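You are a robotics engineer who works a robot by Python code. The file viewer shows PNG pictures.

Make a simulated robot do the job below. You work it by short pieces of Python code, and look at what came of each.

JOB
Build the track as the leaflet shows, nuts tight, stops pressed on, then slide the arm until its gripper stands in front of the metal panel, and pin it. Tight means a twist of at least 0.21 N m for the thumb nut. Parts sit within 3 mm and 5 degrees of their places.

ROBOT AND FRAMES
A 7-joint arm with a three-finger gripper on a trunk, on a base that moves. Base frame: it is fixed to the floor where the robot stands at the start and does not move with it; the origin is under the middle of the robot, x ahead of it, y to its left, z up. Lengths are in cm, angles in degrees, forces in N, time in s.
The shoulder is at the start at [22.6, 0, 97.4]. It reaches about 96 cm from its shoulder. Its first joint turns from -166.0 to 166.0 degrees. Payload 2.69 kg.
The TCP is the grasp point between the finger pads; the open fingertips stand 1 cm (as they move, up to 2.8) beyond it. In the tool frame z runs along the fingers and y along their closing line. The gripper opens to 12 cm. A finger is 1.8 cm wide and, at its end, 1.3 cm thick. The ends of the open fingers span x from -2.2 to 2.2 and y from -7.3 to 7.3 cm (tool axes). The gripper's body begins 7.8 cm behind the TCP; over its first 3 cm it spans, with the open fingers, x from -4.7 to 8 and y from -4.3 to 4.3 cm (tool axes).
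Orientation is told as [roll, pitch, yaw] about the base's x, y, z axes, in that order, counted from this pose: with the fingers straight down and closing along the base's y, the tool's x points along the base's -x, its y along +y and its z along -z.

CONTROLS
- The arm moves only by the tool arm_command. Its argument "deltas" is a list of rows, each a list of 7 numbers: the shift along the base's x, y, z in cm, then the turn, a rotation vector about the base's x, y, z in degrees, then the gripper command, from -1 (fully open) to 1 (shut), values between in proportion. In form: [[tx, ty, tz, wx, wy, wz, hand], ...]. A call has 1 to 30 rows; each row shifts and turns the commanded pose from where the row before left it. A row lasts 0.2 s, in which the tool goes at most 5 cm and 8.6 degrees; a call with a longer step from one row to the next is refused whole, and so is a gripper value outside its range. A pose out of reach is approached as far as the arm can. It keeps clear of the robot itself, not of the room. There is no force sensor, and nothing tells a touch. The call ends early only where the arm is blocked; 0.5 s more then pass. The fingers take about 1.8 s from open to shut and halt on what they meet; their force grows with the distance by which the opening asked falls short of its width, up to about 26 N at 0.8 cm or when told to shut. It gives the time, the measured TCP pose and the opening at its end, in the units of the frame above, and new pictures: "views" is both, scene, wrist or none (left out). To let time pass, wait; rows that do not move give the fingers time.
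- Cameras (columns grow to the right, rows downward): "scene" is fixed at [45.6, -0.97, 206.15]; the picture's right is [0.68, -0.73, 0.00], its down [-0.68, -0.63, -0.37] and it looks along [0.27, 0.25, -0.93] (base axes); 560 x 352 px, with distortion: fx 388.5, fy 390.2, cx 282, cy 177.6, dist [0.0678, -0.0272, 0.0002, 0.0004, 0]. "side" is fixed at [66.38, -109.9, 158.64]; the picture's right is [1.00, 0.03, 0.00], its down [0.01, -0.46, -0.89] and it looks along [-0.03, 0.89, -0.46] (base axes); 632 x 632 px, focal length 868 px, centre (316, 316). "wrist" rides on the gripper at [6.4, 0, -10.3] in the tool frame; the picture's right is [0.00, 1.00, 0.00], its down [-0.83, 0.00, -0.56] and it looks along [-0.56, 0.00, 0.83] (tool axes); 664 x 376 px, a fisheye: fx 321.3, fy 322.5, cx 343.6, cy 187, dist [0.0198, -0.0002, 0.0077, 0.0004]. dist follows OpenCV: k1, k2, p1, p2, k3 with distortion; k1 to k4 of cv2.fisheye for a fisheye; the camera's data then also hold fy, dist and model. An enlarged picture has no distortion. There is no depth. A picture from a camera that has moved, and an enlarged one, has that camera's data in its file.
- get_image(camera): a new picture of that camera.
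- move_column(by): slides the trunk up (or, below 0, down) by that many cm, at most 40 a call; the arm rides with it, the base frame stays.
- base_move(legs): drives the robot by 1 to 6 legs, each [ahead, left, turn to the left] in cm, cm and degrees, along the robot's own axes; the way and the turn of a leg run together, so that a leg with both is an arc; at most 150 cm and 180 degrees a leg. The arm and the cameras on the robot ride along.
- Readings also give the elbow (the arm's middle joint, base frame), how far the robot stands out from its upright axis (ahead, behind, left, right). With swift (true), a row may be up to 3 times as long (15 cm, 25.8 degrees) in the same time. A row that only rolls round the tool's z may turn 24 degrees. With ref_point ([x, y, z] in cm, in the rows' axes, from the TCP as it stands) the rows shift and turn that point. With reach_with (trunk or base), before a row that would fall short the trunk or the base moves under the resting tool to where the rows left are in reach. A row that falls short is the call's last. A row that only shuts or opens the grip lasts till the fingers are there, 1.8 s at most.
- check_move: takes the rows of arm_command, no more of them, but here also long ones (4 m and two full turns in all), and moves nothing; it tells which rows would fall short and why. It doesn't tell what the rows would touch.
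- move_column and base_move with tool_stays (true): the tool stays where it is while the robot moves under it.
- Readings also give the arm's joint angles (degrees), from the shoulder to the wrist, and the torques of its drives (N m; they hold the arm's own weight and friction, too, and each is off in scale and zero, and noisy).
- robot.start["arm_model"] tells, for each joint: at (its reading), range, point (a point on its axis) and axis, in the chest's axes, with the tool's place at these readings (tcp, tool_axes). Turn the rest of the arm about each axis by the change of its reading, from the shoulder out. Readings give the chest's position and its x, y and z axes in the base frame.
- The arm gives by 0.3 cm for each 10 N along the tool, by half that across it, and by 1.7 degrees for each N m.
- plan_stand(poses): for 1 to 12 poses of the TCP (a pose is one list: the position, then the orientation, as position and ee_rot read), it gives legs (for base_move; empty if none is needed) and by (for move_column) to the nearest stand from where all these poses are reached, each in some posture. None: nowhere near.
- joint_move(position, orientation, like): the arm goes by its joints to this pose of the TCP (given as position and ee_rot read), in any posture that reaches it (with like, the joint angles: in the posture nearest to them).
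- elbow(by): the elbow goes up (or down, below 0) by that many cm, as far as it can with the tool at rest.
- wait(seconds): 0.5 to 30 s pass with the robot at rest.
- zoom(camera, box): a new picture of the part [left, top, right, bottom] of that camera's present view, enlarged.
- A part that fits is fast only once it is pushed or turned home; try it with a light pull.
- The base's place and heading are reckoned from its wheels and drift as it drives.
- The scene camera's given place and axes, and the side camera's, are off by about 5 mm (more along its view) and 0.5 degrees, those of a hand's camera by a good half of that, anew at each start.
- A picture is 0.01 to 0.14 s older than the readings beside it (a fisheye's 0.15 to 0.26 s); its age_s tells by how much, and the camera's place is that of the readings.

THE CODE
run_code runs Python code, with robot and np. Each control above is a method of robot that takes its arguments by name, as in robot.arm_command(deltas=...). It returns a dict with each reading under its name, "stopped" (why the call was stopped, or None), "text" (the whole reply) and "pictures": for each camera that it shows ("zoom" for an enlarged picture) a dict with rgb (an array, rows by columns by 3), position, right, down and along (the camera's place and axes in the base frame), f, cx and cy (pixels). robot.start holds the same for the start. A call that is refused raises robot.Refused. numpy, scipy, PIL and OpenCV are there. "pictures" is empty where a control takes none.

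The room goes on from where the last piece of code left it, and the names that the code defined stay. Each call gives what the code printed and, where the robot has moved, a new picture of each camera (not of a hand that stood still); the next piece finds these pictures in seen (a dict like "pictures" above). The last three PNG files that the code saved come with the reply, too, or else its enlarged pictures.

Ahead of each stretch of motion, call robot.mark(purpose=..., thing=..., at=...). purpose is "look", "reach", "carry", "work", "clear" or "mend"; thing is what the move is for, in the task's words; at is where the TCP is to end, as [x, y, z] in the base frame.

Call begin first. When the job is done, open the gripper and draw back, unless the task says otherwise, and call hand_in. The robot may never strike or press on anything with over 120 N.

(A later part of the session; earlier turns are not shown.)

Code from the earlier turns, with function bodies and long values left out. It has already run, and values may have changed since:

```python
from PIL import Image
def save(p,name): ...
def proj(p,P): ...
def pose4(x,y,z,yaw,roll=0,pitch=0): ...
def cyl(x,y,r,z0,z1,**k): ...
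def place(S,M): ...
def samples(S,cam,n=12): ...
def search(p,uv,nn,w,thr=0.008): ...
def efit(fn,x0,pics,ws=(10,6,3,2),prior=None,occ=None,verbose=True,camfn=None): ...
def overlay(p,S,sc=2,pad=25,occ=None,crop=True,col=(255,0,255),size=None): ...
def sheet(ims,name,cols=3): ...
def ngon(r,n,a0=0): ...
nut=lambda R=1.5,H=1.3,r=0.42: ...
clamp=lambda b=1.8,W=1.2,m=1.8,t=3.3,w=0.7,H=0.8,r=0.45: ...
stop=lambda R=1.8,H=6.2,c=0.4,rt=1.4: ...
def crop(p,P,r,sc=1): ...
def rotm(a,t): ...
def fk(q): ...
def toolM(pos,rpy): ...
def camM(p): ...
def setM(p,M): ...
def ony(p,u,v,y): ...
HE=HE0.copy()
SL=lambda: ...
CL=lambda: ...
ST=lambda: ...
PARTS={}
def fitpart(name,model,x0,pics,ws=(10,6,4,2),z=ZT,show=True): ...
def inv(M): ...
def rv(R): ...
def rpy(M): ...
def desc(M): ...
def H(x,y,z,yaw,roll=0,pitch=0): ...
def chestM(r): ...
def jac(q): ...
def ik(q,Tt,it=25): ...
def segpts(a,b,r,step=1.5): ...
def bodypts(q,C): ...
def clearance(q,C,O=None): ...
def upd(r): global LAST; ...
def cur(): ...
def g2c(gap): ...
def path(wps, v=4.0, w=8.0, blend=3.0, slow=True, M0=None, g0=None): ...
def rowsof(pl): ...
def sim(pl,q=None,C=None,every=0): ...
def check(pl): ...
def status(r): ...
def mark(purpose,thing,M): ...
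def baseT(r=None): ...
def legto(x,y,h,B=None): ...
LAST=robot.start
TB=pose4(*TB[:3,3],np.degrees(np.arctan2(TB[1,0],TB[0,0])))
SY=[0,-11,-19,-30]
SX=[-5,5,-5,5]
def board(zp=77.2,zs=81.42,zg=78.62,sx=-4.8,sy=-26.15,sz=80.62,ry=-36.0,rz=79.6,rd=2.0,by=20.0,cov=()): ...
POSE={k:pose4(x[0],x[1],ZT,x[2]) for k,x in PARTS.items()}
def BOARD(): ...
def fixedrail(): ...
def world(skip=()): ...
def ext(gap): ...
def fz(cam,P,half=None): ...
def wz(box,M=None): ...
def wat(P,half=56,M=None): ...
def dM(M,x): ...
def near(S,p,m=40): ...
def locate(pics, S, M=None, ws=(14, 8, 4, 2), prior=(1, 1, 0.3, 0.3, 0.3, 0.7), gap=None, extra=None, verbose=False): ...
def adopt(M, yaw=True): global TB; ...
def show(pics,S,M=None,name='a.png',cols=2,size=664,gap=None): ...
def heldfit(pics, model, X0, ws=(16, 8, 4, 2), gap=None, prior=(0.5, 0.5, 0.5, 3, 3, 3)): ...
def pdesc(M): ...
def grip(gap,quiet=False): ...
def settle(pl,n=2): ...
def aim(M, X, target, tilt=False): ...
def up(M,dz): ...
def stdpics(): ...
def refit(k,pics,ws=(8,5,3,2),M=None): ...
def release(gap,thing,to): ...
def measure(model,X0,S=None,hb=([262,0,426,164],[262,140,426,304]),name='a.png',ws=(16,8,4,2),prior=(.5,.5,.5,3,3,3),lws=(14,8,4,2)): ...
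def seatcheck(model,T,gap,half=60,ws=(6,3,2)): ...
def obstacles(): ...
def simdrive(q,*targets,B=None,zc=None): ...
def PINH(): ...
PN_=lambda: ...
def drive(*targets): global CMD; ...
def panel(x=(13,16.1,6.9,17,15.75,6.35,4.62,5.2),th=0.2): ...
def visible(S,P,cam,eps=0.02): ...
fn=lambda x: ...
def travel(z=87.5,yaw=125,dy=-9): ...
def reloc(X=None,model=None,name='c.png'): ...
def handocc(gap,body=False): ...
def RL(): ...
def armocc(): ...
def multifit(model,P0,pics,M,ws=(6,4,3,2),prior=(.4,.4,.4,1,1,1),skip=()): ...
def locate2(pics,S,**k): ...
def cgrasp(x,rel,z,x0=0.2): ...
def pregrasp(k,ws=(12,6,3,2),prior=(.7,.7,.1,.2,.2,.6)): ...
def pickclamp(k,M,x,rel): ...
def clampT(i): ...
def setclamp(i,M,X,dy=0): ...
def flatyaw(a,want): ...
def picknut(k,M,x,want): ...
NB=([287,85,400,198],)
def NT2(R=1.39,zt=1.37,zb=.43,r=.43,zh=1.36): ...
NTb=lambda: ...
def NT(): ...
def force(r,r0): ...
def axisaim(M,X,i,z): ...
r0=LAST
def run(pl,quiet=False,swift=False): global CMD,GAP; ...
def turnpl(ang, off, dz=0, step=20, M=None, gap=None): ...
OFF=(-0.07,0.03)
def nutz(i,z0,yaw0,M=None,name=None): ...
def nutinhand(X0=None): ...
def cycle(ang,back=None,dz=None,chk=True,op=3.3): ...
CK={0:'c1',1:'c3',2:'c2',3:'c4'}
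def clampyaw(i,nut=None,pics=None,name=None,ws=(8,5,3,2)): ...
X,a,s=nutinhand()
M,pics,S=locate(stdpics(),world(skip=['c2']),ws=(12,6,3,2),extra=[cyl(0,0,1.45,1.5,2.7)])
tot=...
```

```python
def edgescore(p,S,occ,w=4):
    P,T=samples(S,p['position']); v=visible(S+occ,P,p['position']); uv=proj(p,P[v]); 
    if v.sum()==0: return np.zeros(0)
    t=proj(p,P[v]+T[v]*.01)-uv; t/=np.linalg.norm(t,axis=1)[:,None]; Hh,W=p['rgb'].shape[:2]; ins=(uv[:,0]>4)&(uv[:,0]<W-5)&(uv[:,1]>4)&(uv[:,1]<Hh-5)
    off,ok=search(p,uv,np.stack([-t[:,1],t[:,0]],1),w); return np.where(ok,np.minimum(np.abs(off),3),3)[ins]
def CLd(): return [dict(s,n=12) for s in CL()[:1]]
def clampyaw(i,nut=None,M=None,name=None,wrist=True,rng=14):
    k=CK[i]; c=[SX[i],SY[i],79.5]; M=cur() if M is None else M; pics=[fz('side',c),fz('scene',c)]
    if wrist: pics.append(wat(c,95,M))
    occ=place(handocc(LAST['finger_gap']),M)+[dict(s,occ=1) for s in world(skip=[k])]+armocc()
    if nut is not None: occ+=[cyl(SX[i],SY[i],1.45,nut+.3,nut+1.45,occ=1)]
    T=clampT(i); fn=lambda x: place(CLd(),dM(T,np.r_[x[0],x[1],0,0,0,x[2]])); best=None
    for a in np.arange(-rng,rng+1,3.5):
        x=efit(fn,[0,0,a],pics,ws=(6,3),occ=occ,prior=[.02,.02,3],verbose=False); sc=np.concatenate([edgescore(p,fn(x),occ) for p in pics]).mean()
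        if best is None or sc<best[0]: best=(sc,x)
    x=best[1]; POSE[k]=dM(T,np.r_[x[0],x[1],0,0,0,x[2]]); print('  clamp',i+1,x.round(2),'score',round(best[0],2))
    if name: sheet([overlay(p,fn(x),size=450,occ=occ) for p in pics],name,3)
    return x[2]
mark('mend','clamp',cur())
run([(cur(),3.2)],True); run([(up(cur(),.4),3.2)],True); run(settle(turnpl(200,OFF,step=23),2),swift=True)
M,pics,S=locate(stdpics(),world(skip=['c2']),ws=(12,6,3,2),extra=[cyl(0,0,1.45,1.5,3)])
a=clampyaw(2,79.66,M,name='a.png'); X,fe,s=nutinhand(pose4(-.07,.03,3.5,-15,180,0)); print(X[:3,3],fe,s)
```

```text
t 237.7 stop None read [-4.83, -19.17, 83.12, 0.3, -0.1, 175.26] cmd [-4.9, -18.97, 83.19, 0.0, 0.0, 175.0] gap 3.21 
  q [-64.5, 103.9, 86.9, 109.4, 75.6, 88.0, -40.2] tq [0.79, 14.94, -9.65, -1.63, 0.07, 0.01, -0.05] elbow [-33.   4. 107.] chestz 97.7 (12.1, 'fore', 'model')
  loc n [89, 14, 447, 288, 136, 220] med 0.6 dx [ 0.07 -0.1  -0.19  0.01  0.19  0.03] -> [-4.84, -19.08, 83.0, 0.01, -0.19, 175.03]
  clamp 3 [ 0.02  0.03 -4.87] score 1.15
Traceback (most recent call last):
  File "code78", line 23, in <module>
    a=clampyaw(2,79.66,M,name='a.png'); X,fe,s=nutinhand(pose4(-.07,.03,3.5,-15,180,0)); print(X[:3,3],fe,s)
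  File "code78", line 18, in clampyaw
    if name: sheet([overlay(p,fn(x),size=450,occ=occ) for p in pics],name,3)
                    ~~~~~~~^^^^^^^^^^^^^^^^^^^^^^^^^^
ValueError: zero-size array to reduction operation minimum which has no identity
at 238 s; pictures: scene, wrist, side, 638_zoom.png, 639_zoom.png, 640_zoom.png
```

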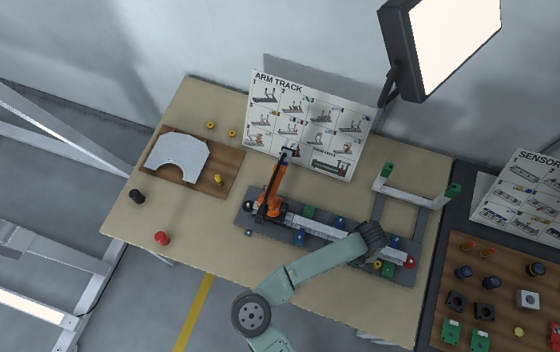

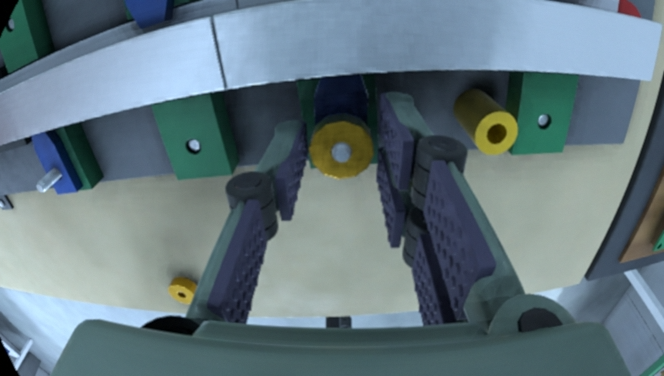

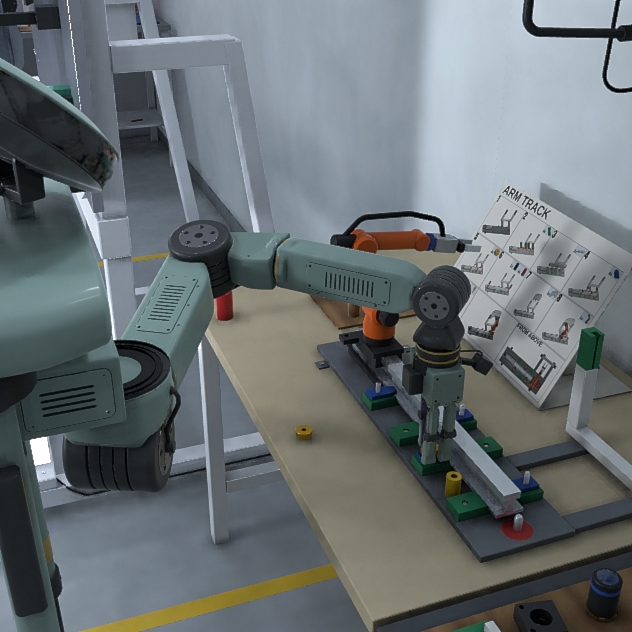

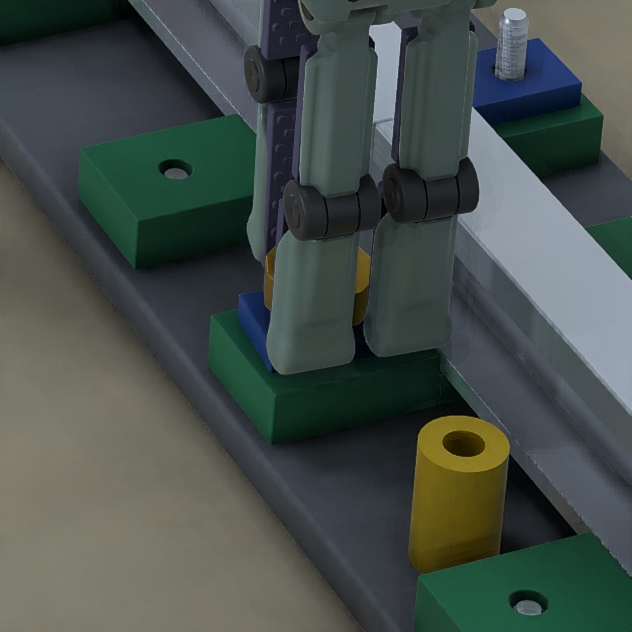

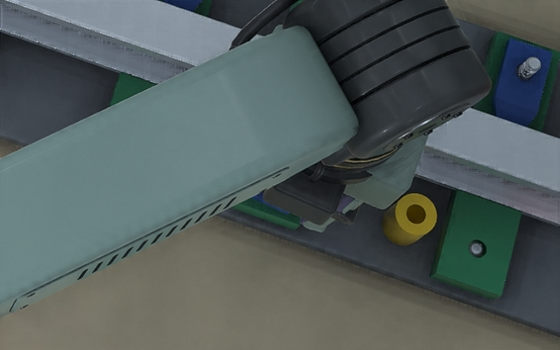

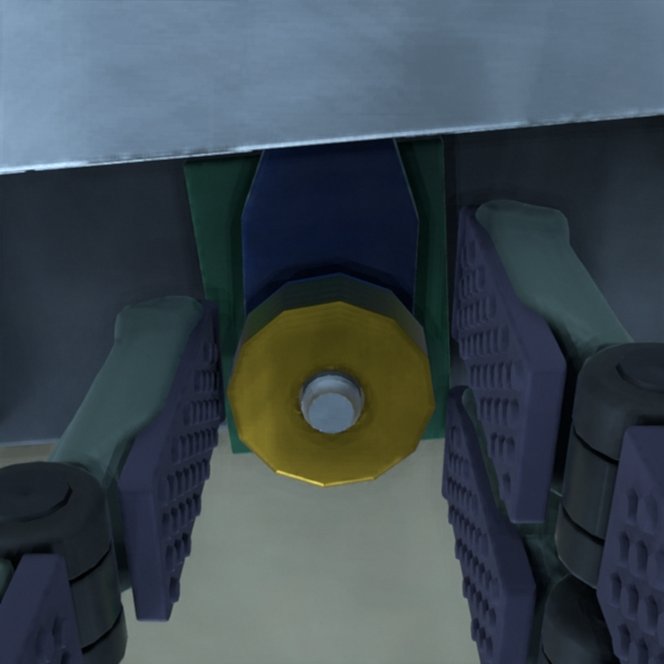

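```python
_ov=overlay
def overlay(p,S,**k):
    try: return _ov(p,S,**k)
    except ValueError: return np.zeros((50,50,3),np.uint8)
adopt(M,yaw=False); c=cur()
G=H(-4.92,-19.0,82.15,175); run(settle(path([(G,3.2,.5),(H(-4.92,-19.0,82.15,194),3.2)],w=5,blend=0),2))
M,pics,S=locate(stdpics(),world(skip=['c2']),ws=(12,6,3,2),extra=[cyl(0,0,1.45,.5,2.2)])
a=clampyaw(2,79.66,M,name='a.png')
```

```text
t 239.4 stop None read [-4.75, -19.33, 82.12, 0.2, -0.1, -166.14] cmd [-4.92, -19.0, 82.15, 0.0, 0.0, -166.0] gap 3.21 
  q [-64.8, 105.1, 88.8, 109.9, 75.2, 85.8, -58.6] tq [1.02, 14.63, -9.65, -1.83, 0.04, -0.02, -0.03] elbow [-33.   4. 107.] chestz 97.7 (12.3, 'fore', 'model')
  loc n [73, 1, 318, 290, 146, 147] med 0.74 dx [ 0.    0.    0.03  0.02  0.03 -0.25] -> [-4.92, -19.0, 82.18, -0.02, -0.02, -166.25]
  clamp 3 [-0.    0.02  0.33] score 1.05
at 239 s; pictures: scene, wrist, side, a.png
```

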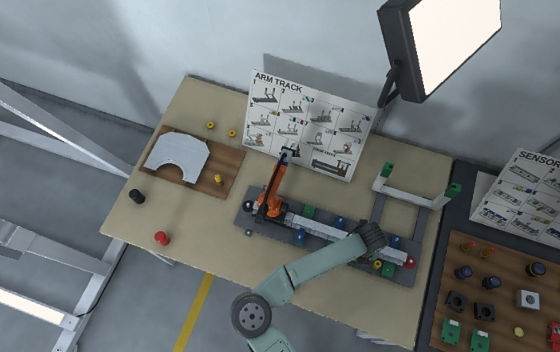

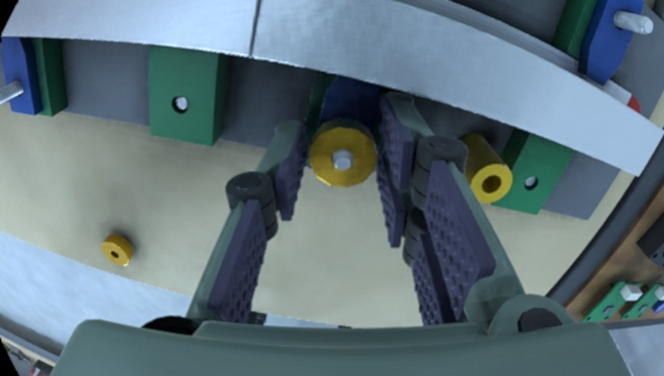

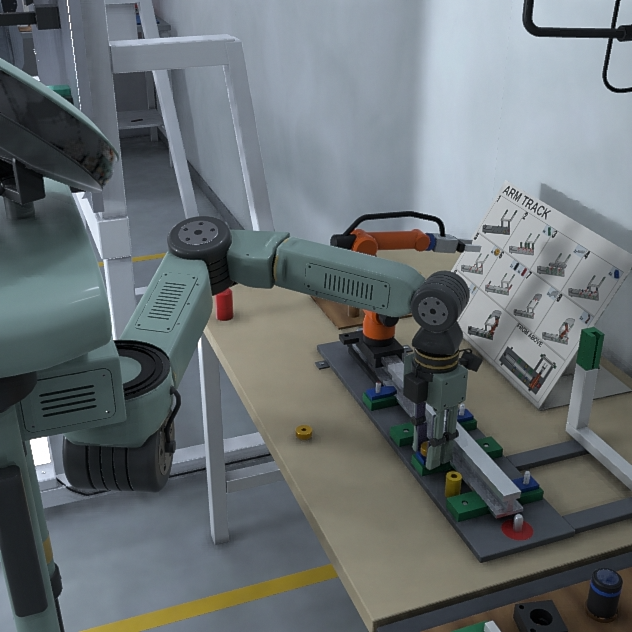

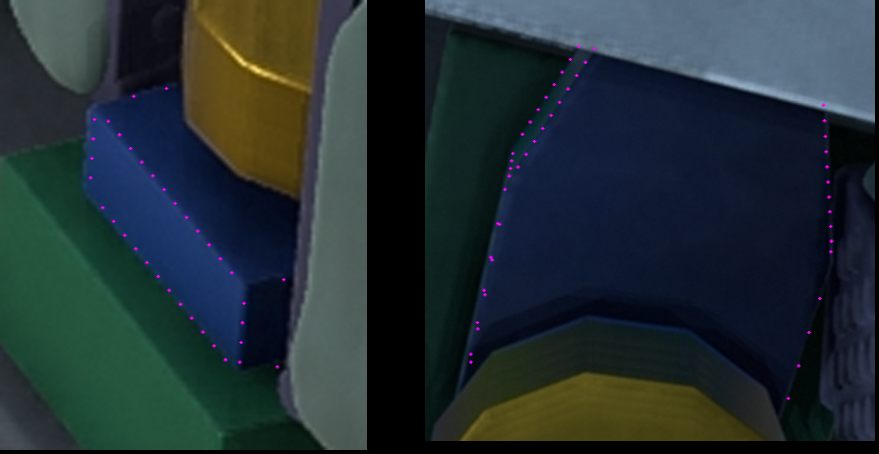

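```python
X,fe,s=nutinhand(pose4(-.07,.03,2.5,-15,180,0)); print(X[:3,3],fe,s); ny=pdesc(M@X)[5]; print('nut yaw',ny)
yw=flatyaw(ny,200); print(yw); adopt(M,yaw=False)
def overstud(i,z,yaw,off=None):
    off=off or OFF; G=H(0,0,z,yaw); G[:2,3]=np.array([SX[i],SY[i]])-(G[:3,:3]@[off[0],off[1],0])[:2]; return G
mark('work','thumb nut',overstud(2,83.1,yw))
run(settle(path([(up(cur(),.95),3.2,.6),(overstud(2,83.1,yw),3.2)],blend=0),2),True)
X,fe,s=nutinhand(pose4(-.07,.03,3.4,-15,180,0)); print(X[:3,3],fe,s)
r=grip(1.6,True); print(r['finger_gap'],r['joint torques'][6]); tot=0
for st in[30]*3+[20]*7:
    r=run(turnpl(-st,OFF,step=15),True,swift=True); tot+=st; print(tot,r['finger_gap'],r['joint torques'][4:],r['joint angles'][6])
    if r['joint torques'][6]>.13: break
a=clampyaw(2,79.62,name='a.png')
```

```text
[-0.02 -0.02  2.5 ] 8.1 1.08
nut yaw 20.6
185.6
[0.01 0.05 3.4 ] 0.6 0.98
2.65 0.03
30 2.6 [0.11, 0.03, 0.07] -21.1
60 2.6 [-0.08, -0.02, 0.08] 8.4
90 2.69 [-1.15, 0.77, 0.2] 37.6
  clamp 3 [-0.05 -0.03 -4.  ] score 1.29
at 244 s; pictures: scene, wrist, side, a.png
```

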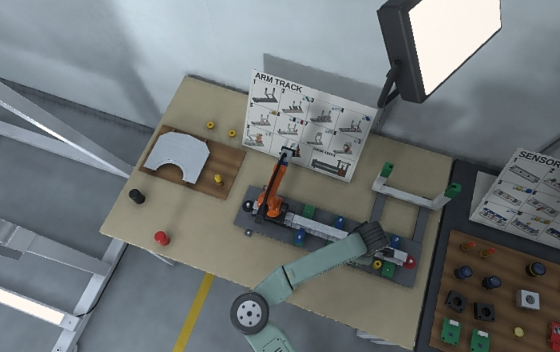

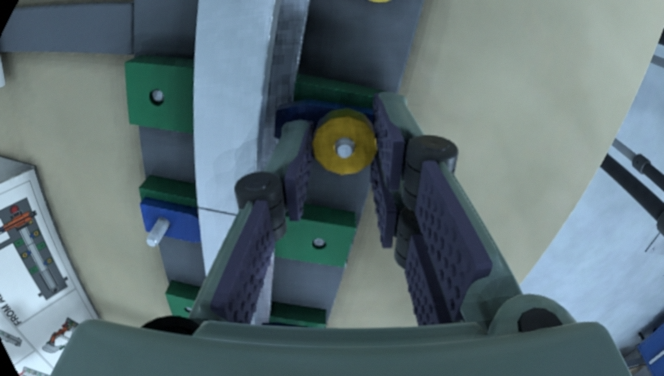

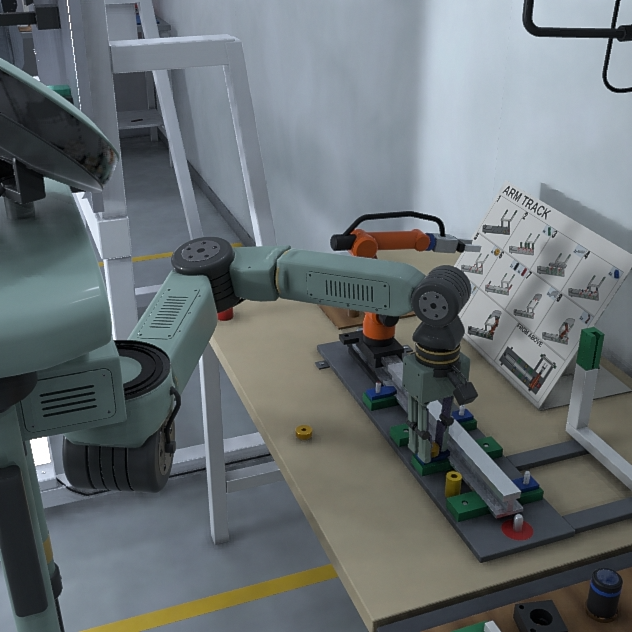

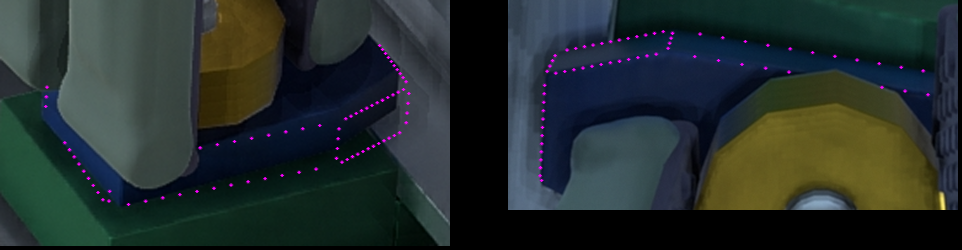

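```python
def nutabs():
    X,fe,s=nutinhand(pose4(-.03,.03,3.4,-15,180,0)); return fe,s,X[:3,3].round(2),round(pdesc(cur()@X)[5]%30,1)
for k in range(6):
    r=run(settle(turnpl(-5,OFF),2),True); print(r['finger_gap'],r['joint torques'][4:],r['joint angles'][6],nutabs())
    if r['joint torques'][6]>.4: break
a=clampyaw(2,79.62,name='a.png'); save(wz(NB[0]),'b.png')
```

```text
2.69 [-0.33, 1.02, -0.02] 43.3 (10.9, np.float64(0.89), array([-0.02,  0.06,  3.37]), 4.7)
2.69 [-0.41, 1.17, 0.15] 48.2 (5.9, np.float64(0.96), array([-0.05,  0.05,  3.37]), 4.7)
2.69 [-0.18, 0.98, 0.2] 52.7 (1.3, np.float64(1.04), array([-0.09,  0.03,  3.37]), 4.3)
2.6 [0.28, 0.69, 0.17] 57.8 (-3.4, np.float64(1.08), array([-0.14,  0.  ,  3.36]), 4.0)
2.6 [0.5, 1.18, 0.28] 62.5 (-6.5, np.float64(0.94), array([-0.16, -0.02,  3.4 ]), 2.1)
2.6 [0.49, 1.12, 0.42] 67.5 (-7.2, np.float64(0.85), array([-0.14, -0.02,  3.37]), 27.8)
  clamp 3 [-0.03  0.09  2.61] score 0.85
at 248 s; pictures: scene, wrist, side, a.png, b.png
```

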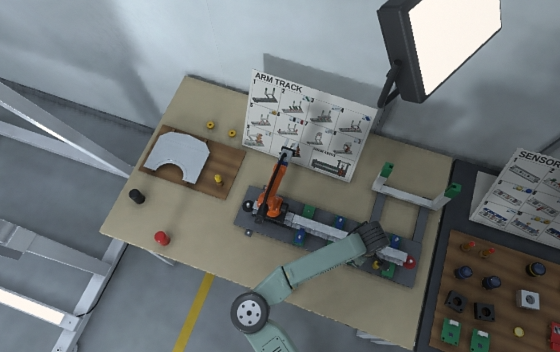

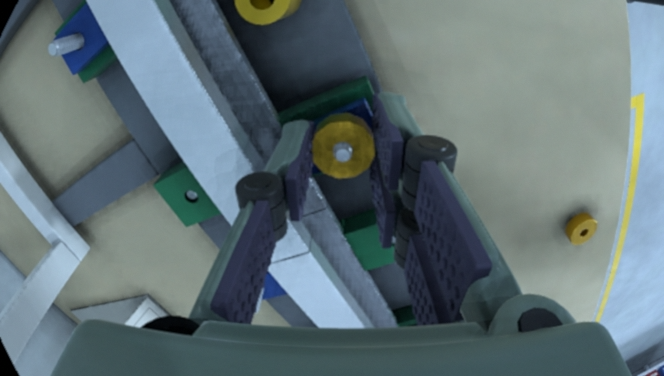

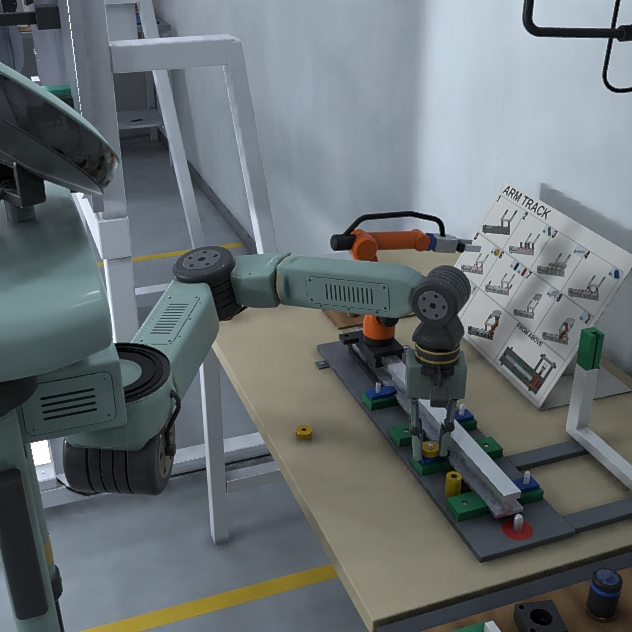

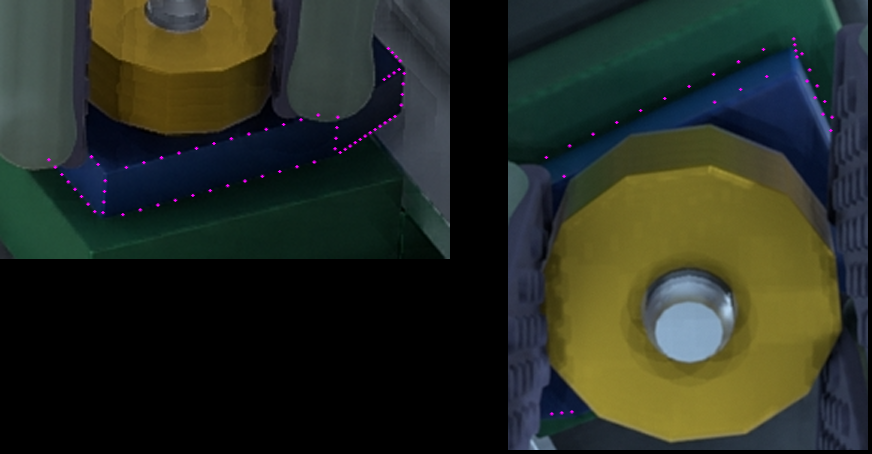

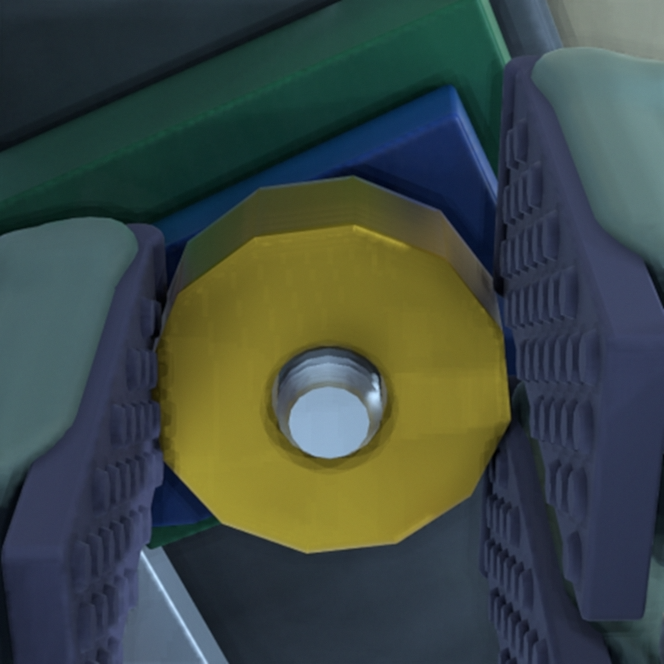

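```python
release(3.4,'thumb nut',up(cur(),3)); POSE['n1']=pose4(-5,-19,79.6,27.8)
x=PARTS['n2']; c=cur(); mark('reach','thumb nut',[x[0],x[1],79.2]); yw=flatyaw(x[2],170)
pl=settle(path([(up(c,2.8),3.8,2),(H(-17,-6,85,yw-15),3.8),(H(x[0],x[1],83,yw),3.8),(H(x[0],x[1],81.3,yw),3.8,1.5)],blend=2)); sim(pl); t=check(pl); assert 'every row' in t; run(pl)
a=clampyaw(2,79.6,name='b.png',wrist=False); print(nutz(2,79.6,27.8))
M,x=pregrasp('n2')
```

```text
sim rows 20 q [-100.  102.   84.  125.   77.   88.  -23.] elbow [-54.   9. 105.] err 0.01 worst (11.3, 'fore', 'model', 0) end (11.8, 'wrist', 'model')
 check: every row is in reach
 t 253.0 stop None read [-19.54, -3.27, 81.26, 0.2, 0.0, 177.56] cmd [-19.61, -3.21, 81.3, 0.0, 0.0, 177.72] gap 3.74 
  q [-100.1, 101.4, 84.4, 125.4, 77.2, 87.8, -23.2] tq [0.34, 12.62, -9.16, -0.87, -0.06, -0.03, -0.02] elbow [-53.   9. 106.] chestz 97.75 (11.6, 'wrist', 'model')
  clamp 3 [-0.04  0.06  2.58] score 0.7
  n [90] med 0.43 x [79.586, 28.392]
[79.59 28.39]
Traceback (most recent call last):
  File "code82", line 6, in <module>
    M,x=pregrasp('n2')
        ~~~~~~~~^^^^^^
  File "code57", line 9, in pregrasp
    M,pics,S=locate(stdpics(),world(skip=[k]),ws=ws,prior=prior); pk=[wat(POSE[k][:3,3]+[0,0,1],70,M)]; x=refit(k,pk,M=M,ws=(14,8,4,2))
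             ~~~~~~^^^^^^^^^^^^^^^^^^^^^^^^^^^^^^^^^^^^^^^^^^^^^
ValueError: need at least one array to concatenate
at 253 s; pictures: scene, wrist, side, b.png
```

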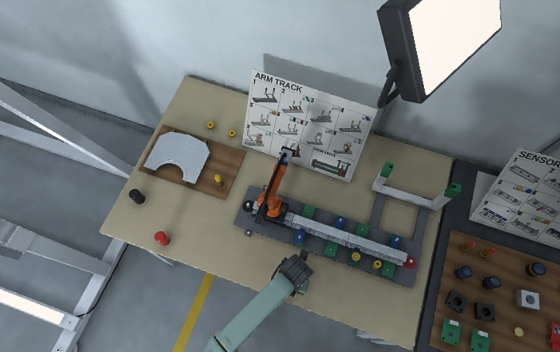

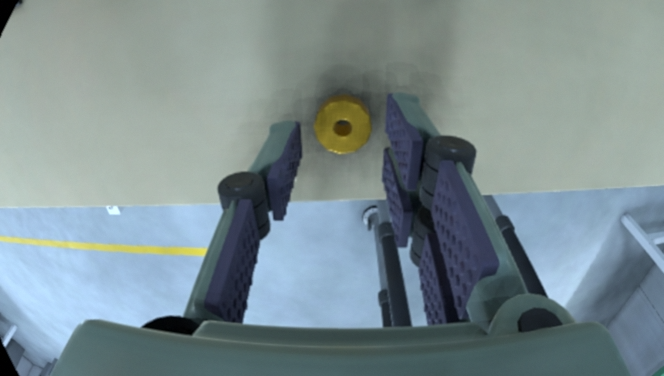

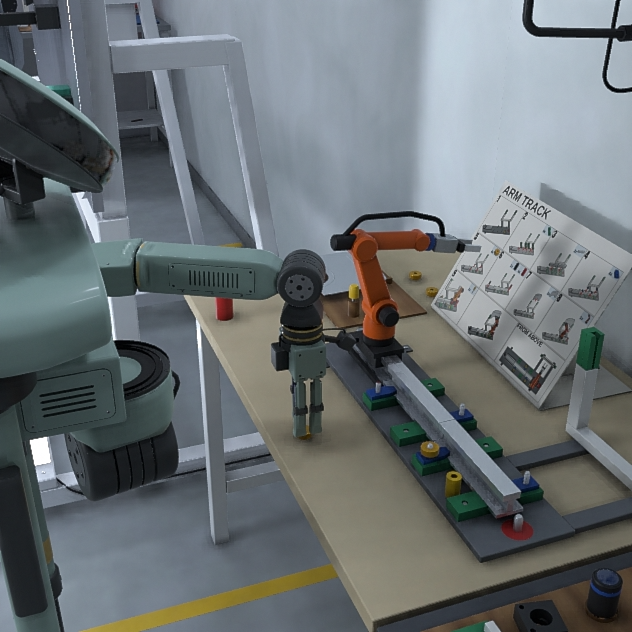

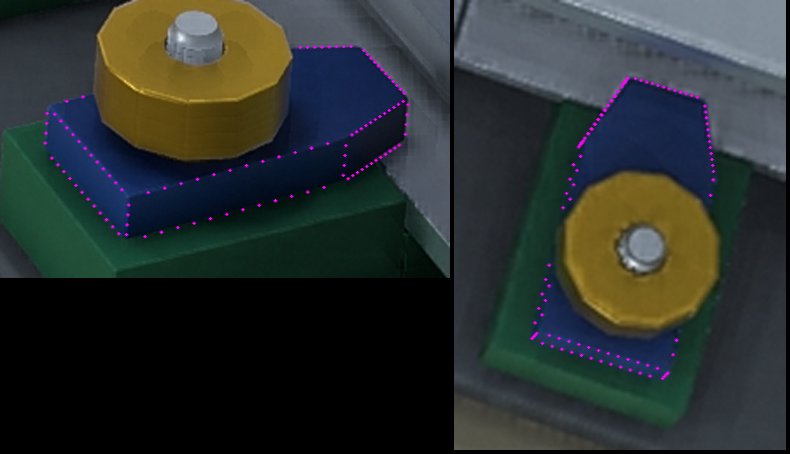

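```python
M=cur(); pk=[wat(POSE['n2'][:3,3]+[0,0,1],60,M)]; x=refit('n2',pk,M=M,ws=(20,12,6,3,2)); Image.fromarray(overlay(pk[0],place(NT(),POSE['n2']),crop=False,size=330)).save('b.png')
assert np.abs(x[:2]-PARTS['n2'][:2]).max()<.3
XN=picknut('n2',M,x,178); Hv=overstud(0,85.15,208); c=cur(); mark('carry','thumb nut',up(Hv,-1.8))
pl=settle(path([(up(c,4.5),None,2.5),(H(-7,-.7,86,203),None),(up(Hv,.5),None,2),(Hv,None,1.2)],blend=2)); sim(pl); t=check(pl); assert 'every row' in t; run(pl)
M,X,hp,sd=measure(NT,XN,hb=NB,prior=(.3,.3,.05,.5,.5,5),ws=(20,10,5,3))
```

```text
n2  n [98] med 0.46 x [-19.498, -3.195, 22.028]
    moved [0.11 0.02 9.31]
 gap 2.6
 sim rows 10 q [-79. 106.  89.  95.  74.  90. -45.] elbow [-40.   7. 108.] err 0.0 worst (3.2, 'hand', 'model', 7) end (3.2, 'hand', 'model')
 check: every row is in reach
 t 256.8 stop None read [-4.93, -0.09, 85.11, 0.2, 0.1, -152.24] cmd [-4.95, 0.06, 85.15, 0.0, 0.0, -152.0] gap 2.6 
  q [-78.5, 106.2, 89.0, 95.1, 73.7, 89.3, -44.5] tq [0.56, 16.32, -10.28, -1.47, -0.05, 0.01, 0.05] elbow [-40.   7. 108.] chestz 97.75 (3.2, 'hand', 'model')
  n [86] med 0.59 x [0.066, 0.031, -0.114, 0.049, 0.74, -1.317]
  held [0.07, 0.03, 3.11, 179.85, 0.73, -16.32]
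  loc n [10, 776, 675, 0, 21] med 0.61 dx [-0.    0.02  0.06 -0.04 -0.04 -0.27] -> [-4.95, 0.08, 85.21, 0.05, 0.02, -152.27]
  part [-4.88, 0.08, 82.11, -0.21, -0.73, 44.05]
at 257 s; pictures: scene, wrist, side, b.png, a.png
```

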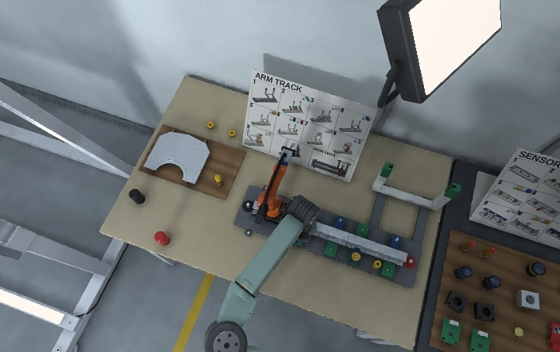

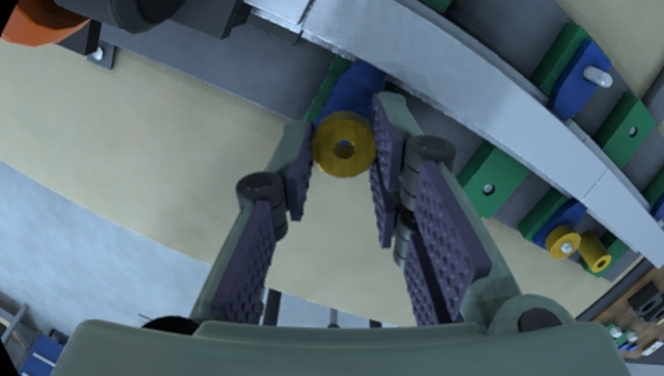

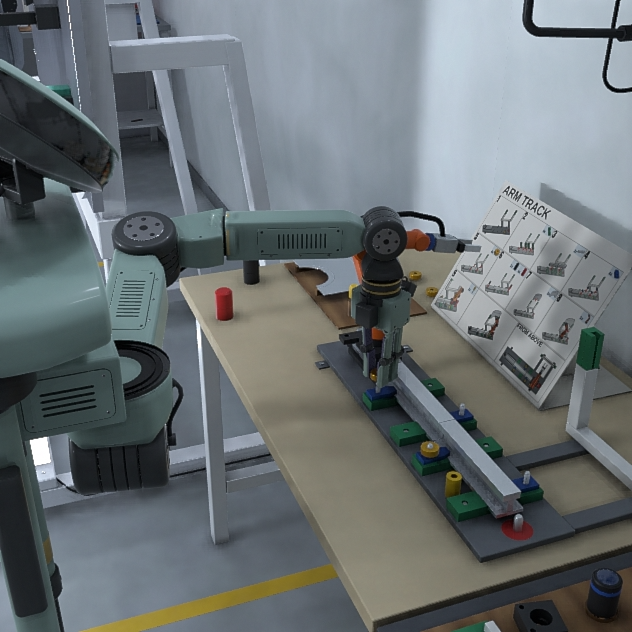

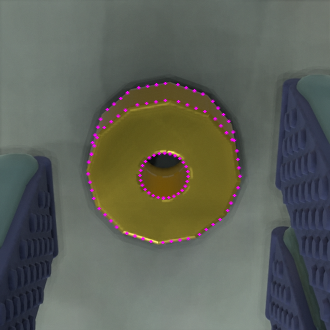

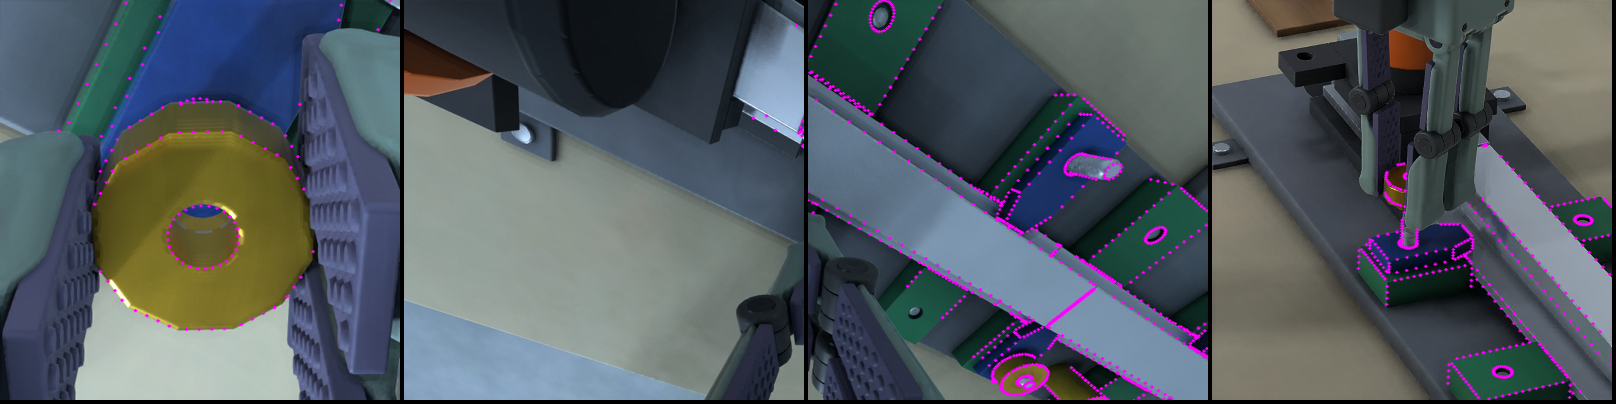

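```python
def startnut(i,M,X,ang):
    global r0
    adopt(M,yaw=False); X=X.copy(); X[0,3]-=0.5*(3.18-X[2,3]); X[2,3]=3.18; r0=LAST
    G=axisaim(M,X,i,79.88); h=cur()[2,3]-G[2,3]; mark('carry','thumb nut',G)
    r=run(settle(path([(up(G,h-.3),None,.2),(up(G,1),None,.35),(G,None,.35)],blend=1),1),True); F=force(r,r0); X2,fe,s=nutinhand(); zz=(TB@toolM(r['position'],r['ee_rot']))[2,3]
    print('  F',F,'hand z',round(zz,2),'in hand',X2[:3,3].round(2),fe,s); assert F[2]<16 and X2[2,3]>2.9
    mark('work','thumb nut',G); pl=settle(turnpl(-ang,X[:2,3],dz=-.125*ang/360),1); sim(pl); r=run(pl,swift=True); print('  F',force(r,r0)); return r
r=startnut(0,M,X,210)
print(nutz(0,80.03,44-210,name='a.png'))
```

```text
F [-0.5 -1.3  4.4] hand z 83.29 in hand [0.06 0.03 3.1 ] -1.7 0.75
 sim rows 12 q [-78.  95.  82.  96.  84.  97. 163.] elbow [-40.   8. 102.] err 0.01 worst (1.6, 'hand', 'model', 5) end (2.0, 'hand', 'model')
 t 261.6 stop None read [-4.87, -0.34, 83.1, 0.0, -0.4, -2.24] cmd [-4.97, -0.03, 82.99, 0.0, 0.0, -2.0] gap 2.6 
  q [-77.8, 95.5, 82.2, 96.2, 83.7, 96.7, 163.0] tq [-2.63, 15.35, -7.81, -0.39, 0.52, 1.24, 0.07] elbow [-40.   8. 102.] chestz 97.75 (2.2, 'hand', 'model')
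  F [ 4.6 -3.6  3.9]
  n [36] med 0.64 x [80.071, -165.944]
[  80.07 -165.94]
at 262 s; pictures: scene, wrist, side, a.png
```

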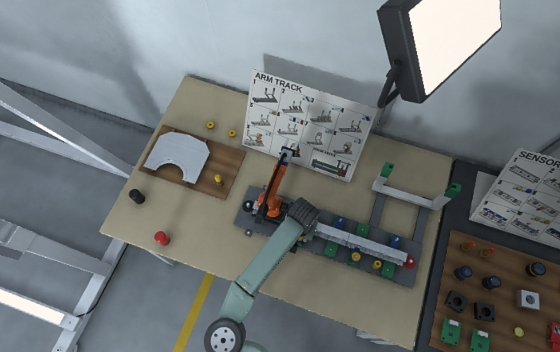

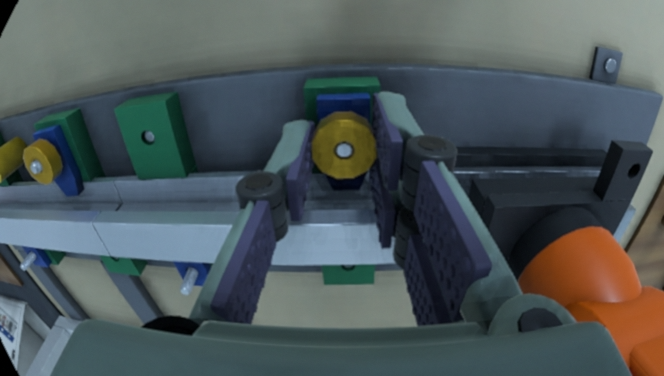

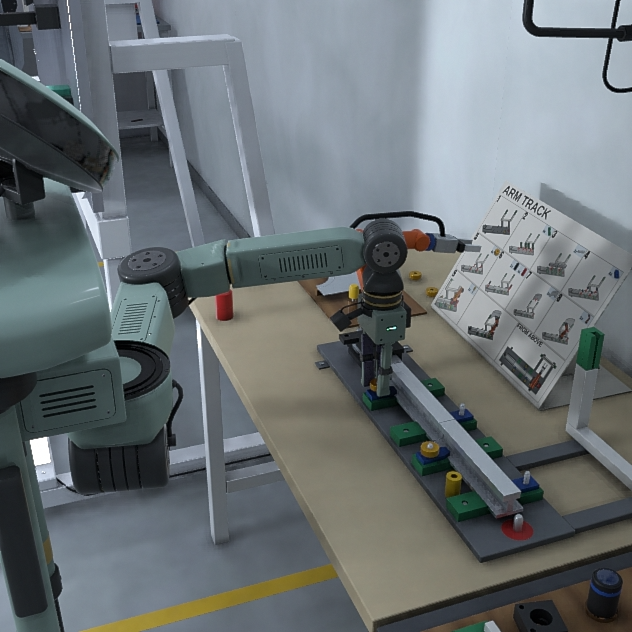

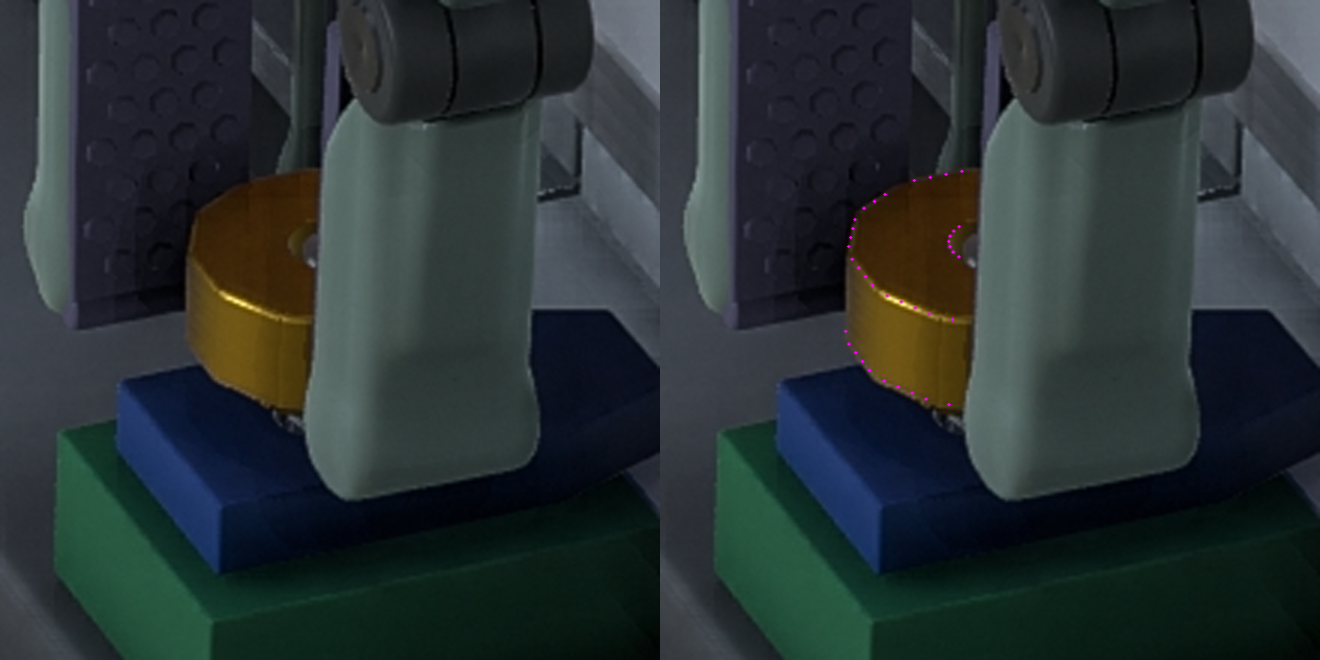

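```python
OFF=(0.0,0.02)
def windback(i,yaw,z,n=0):
    run([(cur(),3.25)],True); c=cur(); G=overstud(i,z,yaw); y0=rpy(c)[2]; ang=(yaw-y0)%360; k=int(np.ceil(ang/23.5)); pl=[]
    for j in range(1,k+1):
        p=c[:3,3]+(G[:3,3]-c[:3,3])*min(1,j/2); pl.append((H(*p,y0+ang*j/k),3.25))
    return run(settle(pl,n),True,swift=True)
def stroke(ang,step=21):
    r=grip(1.6,True); r=run(turnpl(-ang,OFF,dz=-.125*ang/360,step=step),True,swift=True); print('  gap',r['finger_gap'],'tq',r['joint torques'][4:],'F',force(r,r0),'j7',r['joint angles'][6]); return r
ny=44-210; zn=80.03
for k in range(5):
    windback(0,208,83.28); r=stroke(210); ny-=210; zn-=.073; z=nutz(0,zn,ny,name='a.png')
    if r['joint torques'][6]>.17: break
a=clampyaw(0,zn,name='b.png',wrist=False)
```

```text
gap 2.64 tq [0.6, 1.36, 0.05] F [ 5.  -4.1  0.6] j7 163.0
  n [35] med 0.83 x [79.985, -375.747]
  gap 2.61 tq [0.64, 0.47, 0.08] F [ 1.2 -3.  -0.3] j7 163.1
  n [33] med 0.4 x [79.955, -581.961]
  gap 2.64 tq [0.11, 0.74, 0.11] F [ 3.4 -1.3 -0.3] j7 162.9
  n [35] med 0.35 x [79.807, -792.542]
  gap 2.64 tq [0.52, 0.33, 0.01] F [ 0.7 -2.1 -1.2] j7 163.3
  n [35] med 0.38 x [79.805, -1002.164]
  gap 2.58 tq [-0.27, 0.55, 0.11] F [2.8 0.7 0.1] j7 163.0
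  n [36] med 0.36 x [79.662, -1211.462]
  clamp 1 [-0.02  0.08  0.02] score 0.66
at 292 s; pictures: scene, wrist, side, a.png, b.png
```

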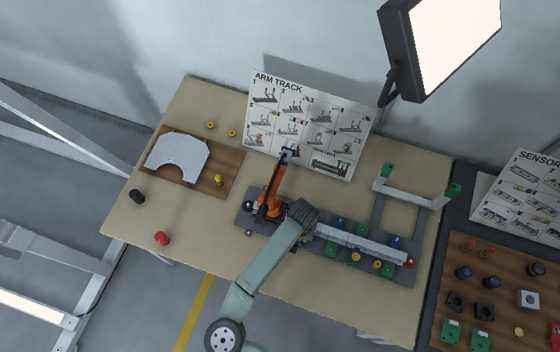

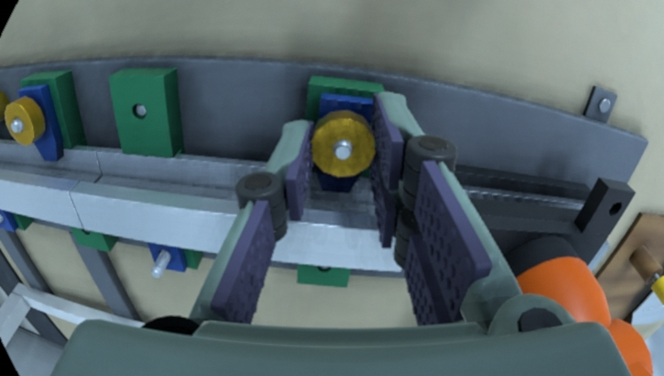

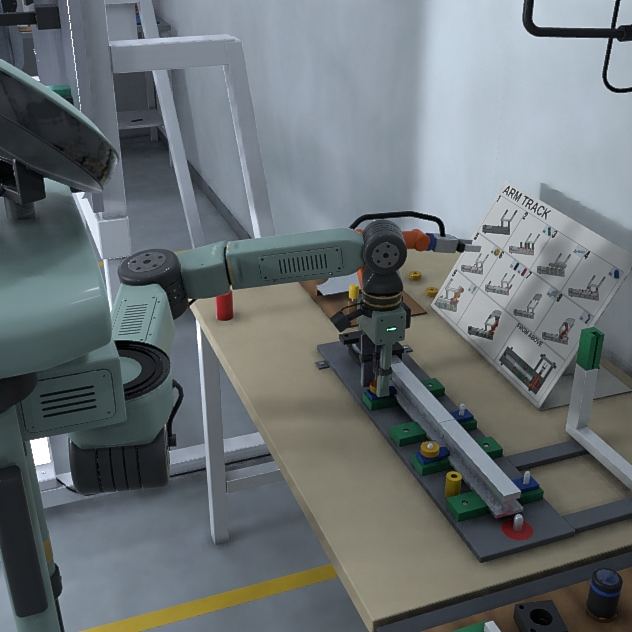

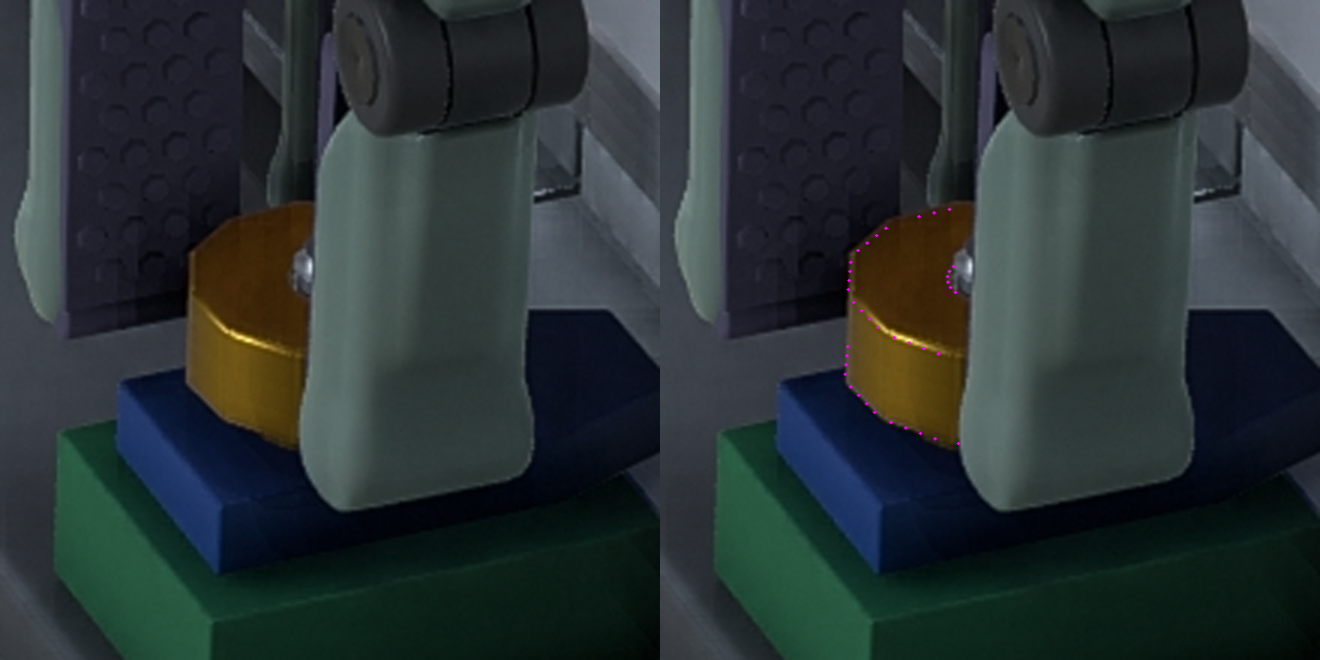

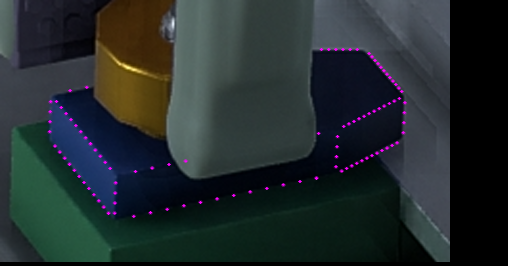

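```python
def finish(i,yaw,room,fast,z=83.17,goal=.36):
    windback(i,yaw,z,2); X,fe,s=nutinhand(pose4(0,.03,3.45,-15,180,0)); print('  open',X[:3,3].round(2),fe,s)
    r=grip(1.6,True); tot=0
    if fast: r=run(turnpl(-fast,OFF,step=20),True,swift=True); tot=fast; print('  ',tot,r['finger_gap'],r['joint torques'][4:])
    return creep(room-tot,goal)
def creep(room,goal=.36):
    tot=0; tq=LAST['joint torques'][6]; fe=0
    while tot<room-2:
        st=min(5 if (tq>.16 or fe<-4) else 12,room-tot); r=run(settle(turnpl(-st,OFF,step=8),1),True); tot+=st; tq=r['joint torques'][6]
        fe,s,xx,ya=nutabs(); print('   ',tot,'gap',r['finger_gap'],'tq',r['joint torques'][4:],'lag',fe,'nut',ya,xx)
        if tq>=goal: return True
    return False
print(finish(0,208,210,140))
```

```text
open [0.02 0.01 3.24] -9.0 0.97
   140 2.62 [-0.48, 0.65, 0.06]
    12 gap 2.62 tq [-0.56, 0.52, 0.04] lag -7.2 nut 18.2 [0.04 0.05 3.17]
    17 gap 2.62 tq [-0.57, 0.47, 0.01] lag -7.4 nut 13.4 [0.04 0.05 3.16]
    22 gap 2.62 tq [-0.52, 0.59, 0.02] lag -7.3 nut 8.3 [0.04 0.05 3.16]
    27 gap 2.62 tq [-0.12, 0.78, 0.04] lag -7.1 nut 3.2 [0.04 0.05 3.16]
    32 gap 2.62 tq [-0.16, 0.69, 0.06] lag -7.6 nut 28.6 [0.04 0.05 3.16]
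    37 gap 2.62 tq [-0.05, 0.81, 0.08] lag -7.1 nut 23.0 [0.04 0.05 3.16]
    42 gap 2.62 tq [-0.11, 0.87, 0.08] lag -7.7 nut 18.7 [0.03 0.05 3.17]
    47 gap 2.62 tq [-0.07, 0.75, 0.11] lag -7.5 nut 13.5 [0.02 0.05 3.19]
    52 gap 2.62 tq [0.47, 0.29, 0.22] lag -7.6 nut 8.6 [0.03 0.05 3.18]
    57 gap 2.62 tq [0.56, 0.39, 0.24] lag -7.8 nut 3.8 [0.03 0.05 3.18]
    62 gap 2.62 tq [0.59, 0.2, 0.15] lag -10.5 nut 1.5 [0.03 0.06 3.18]
    67 gap 2.62 tq [0.52, 0.45, 0.12] lag 12.9 nut 3.1 [-0.01  0.06  3.2 ]
    70 gap 2.62 tq [0.75, -0.46, 0.21] lag 10.2 nut 2.8 [-0.02  0.06  3.19]
False
at 305 s; pictures: scene, wrist, side, 773_zoom.png, 775_zoom.png, 777_zoom.png
```

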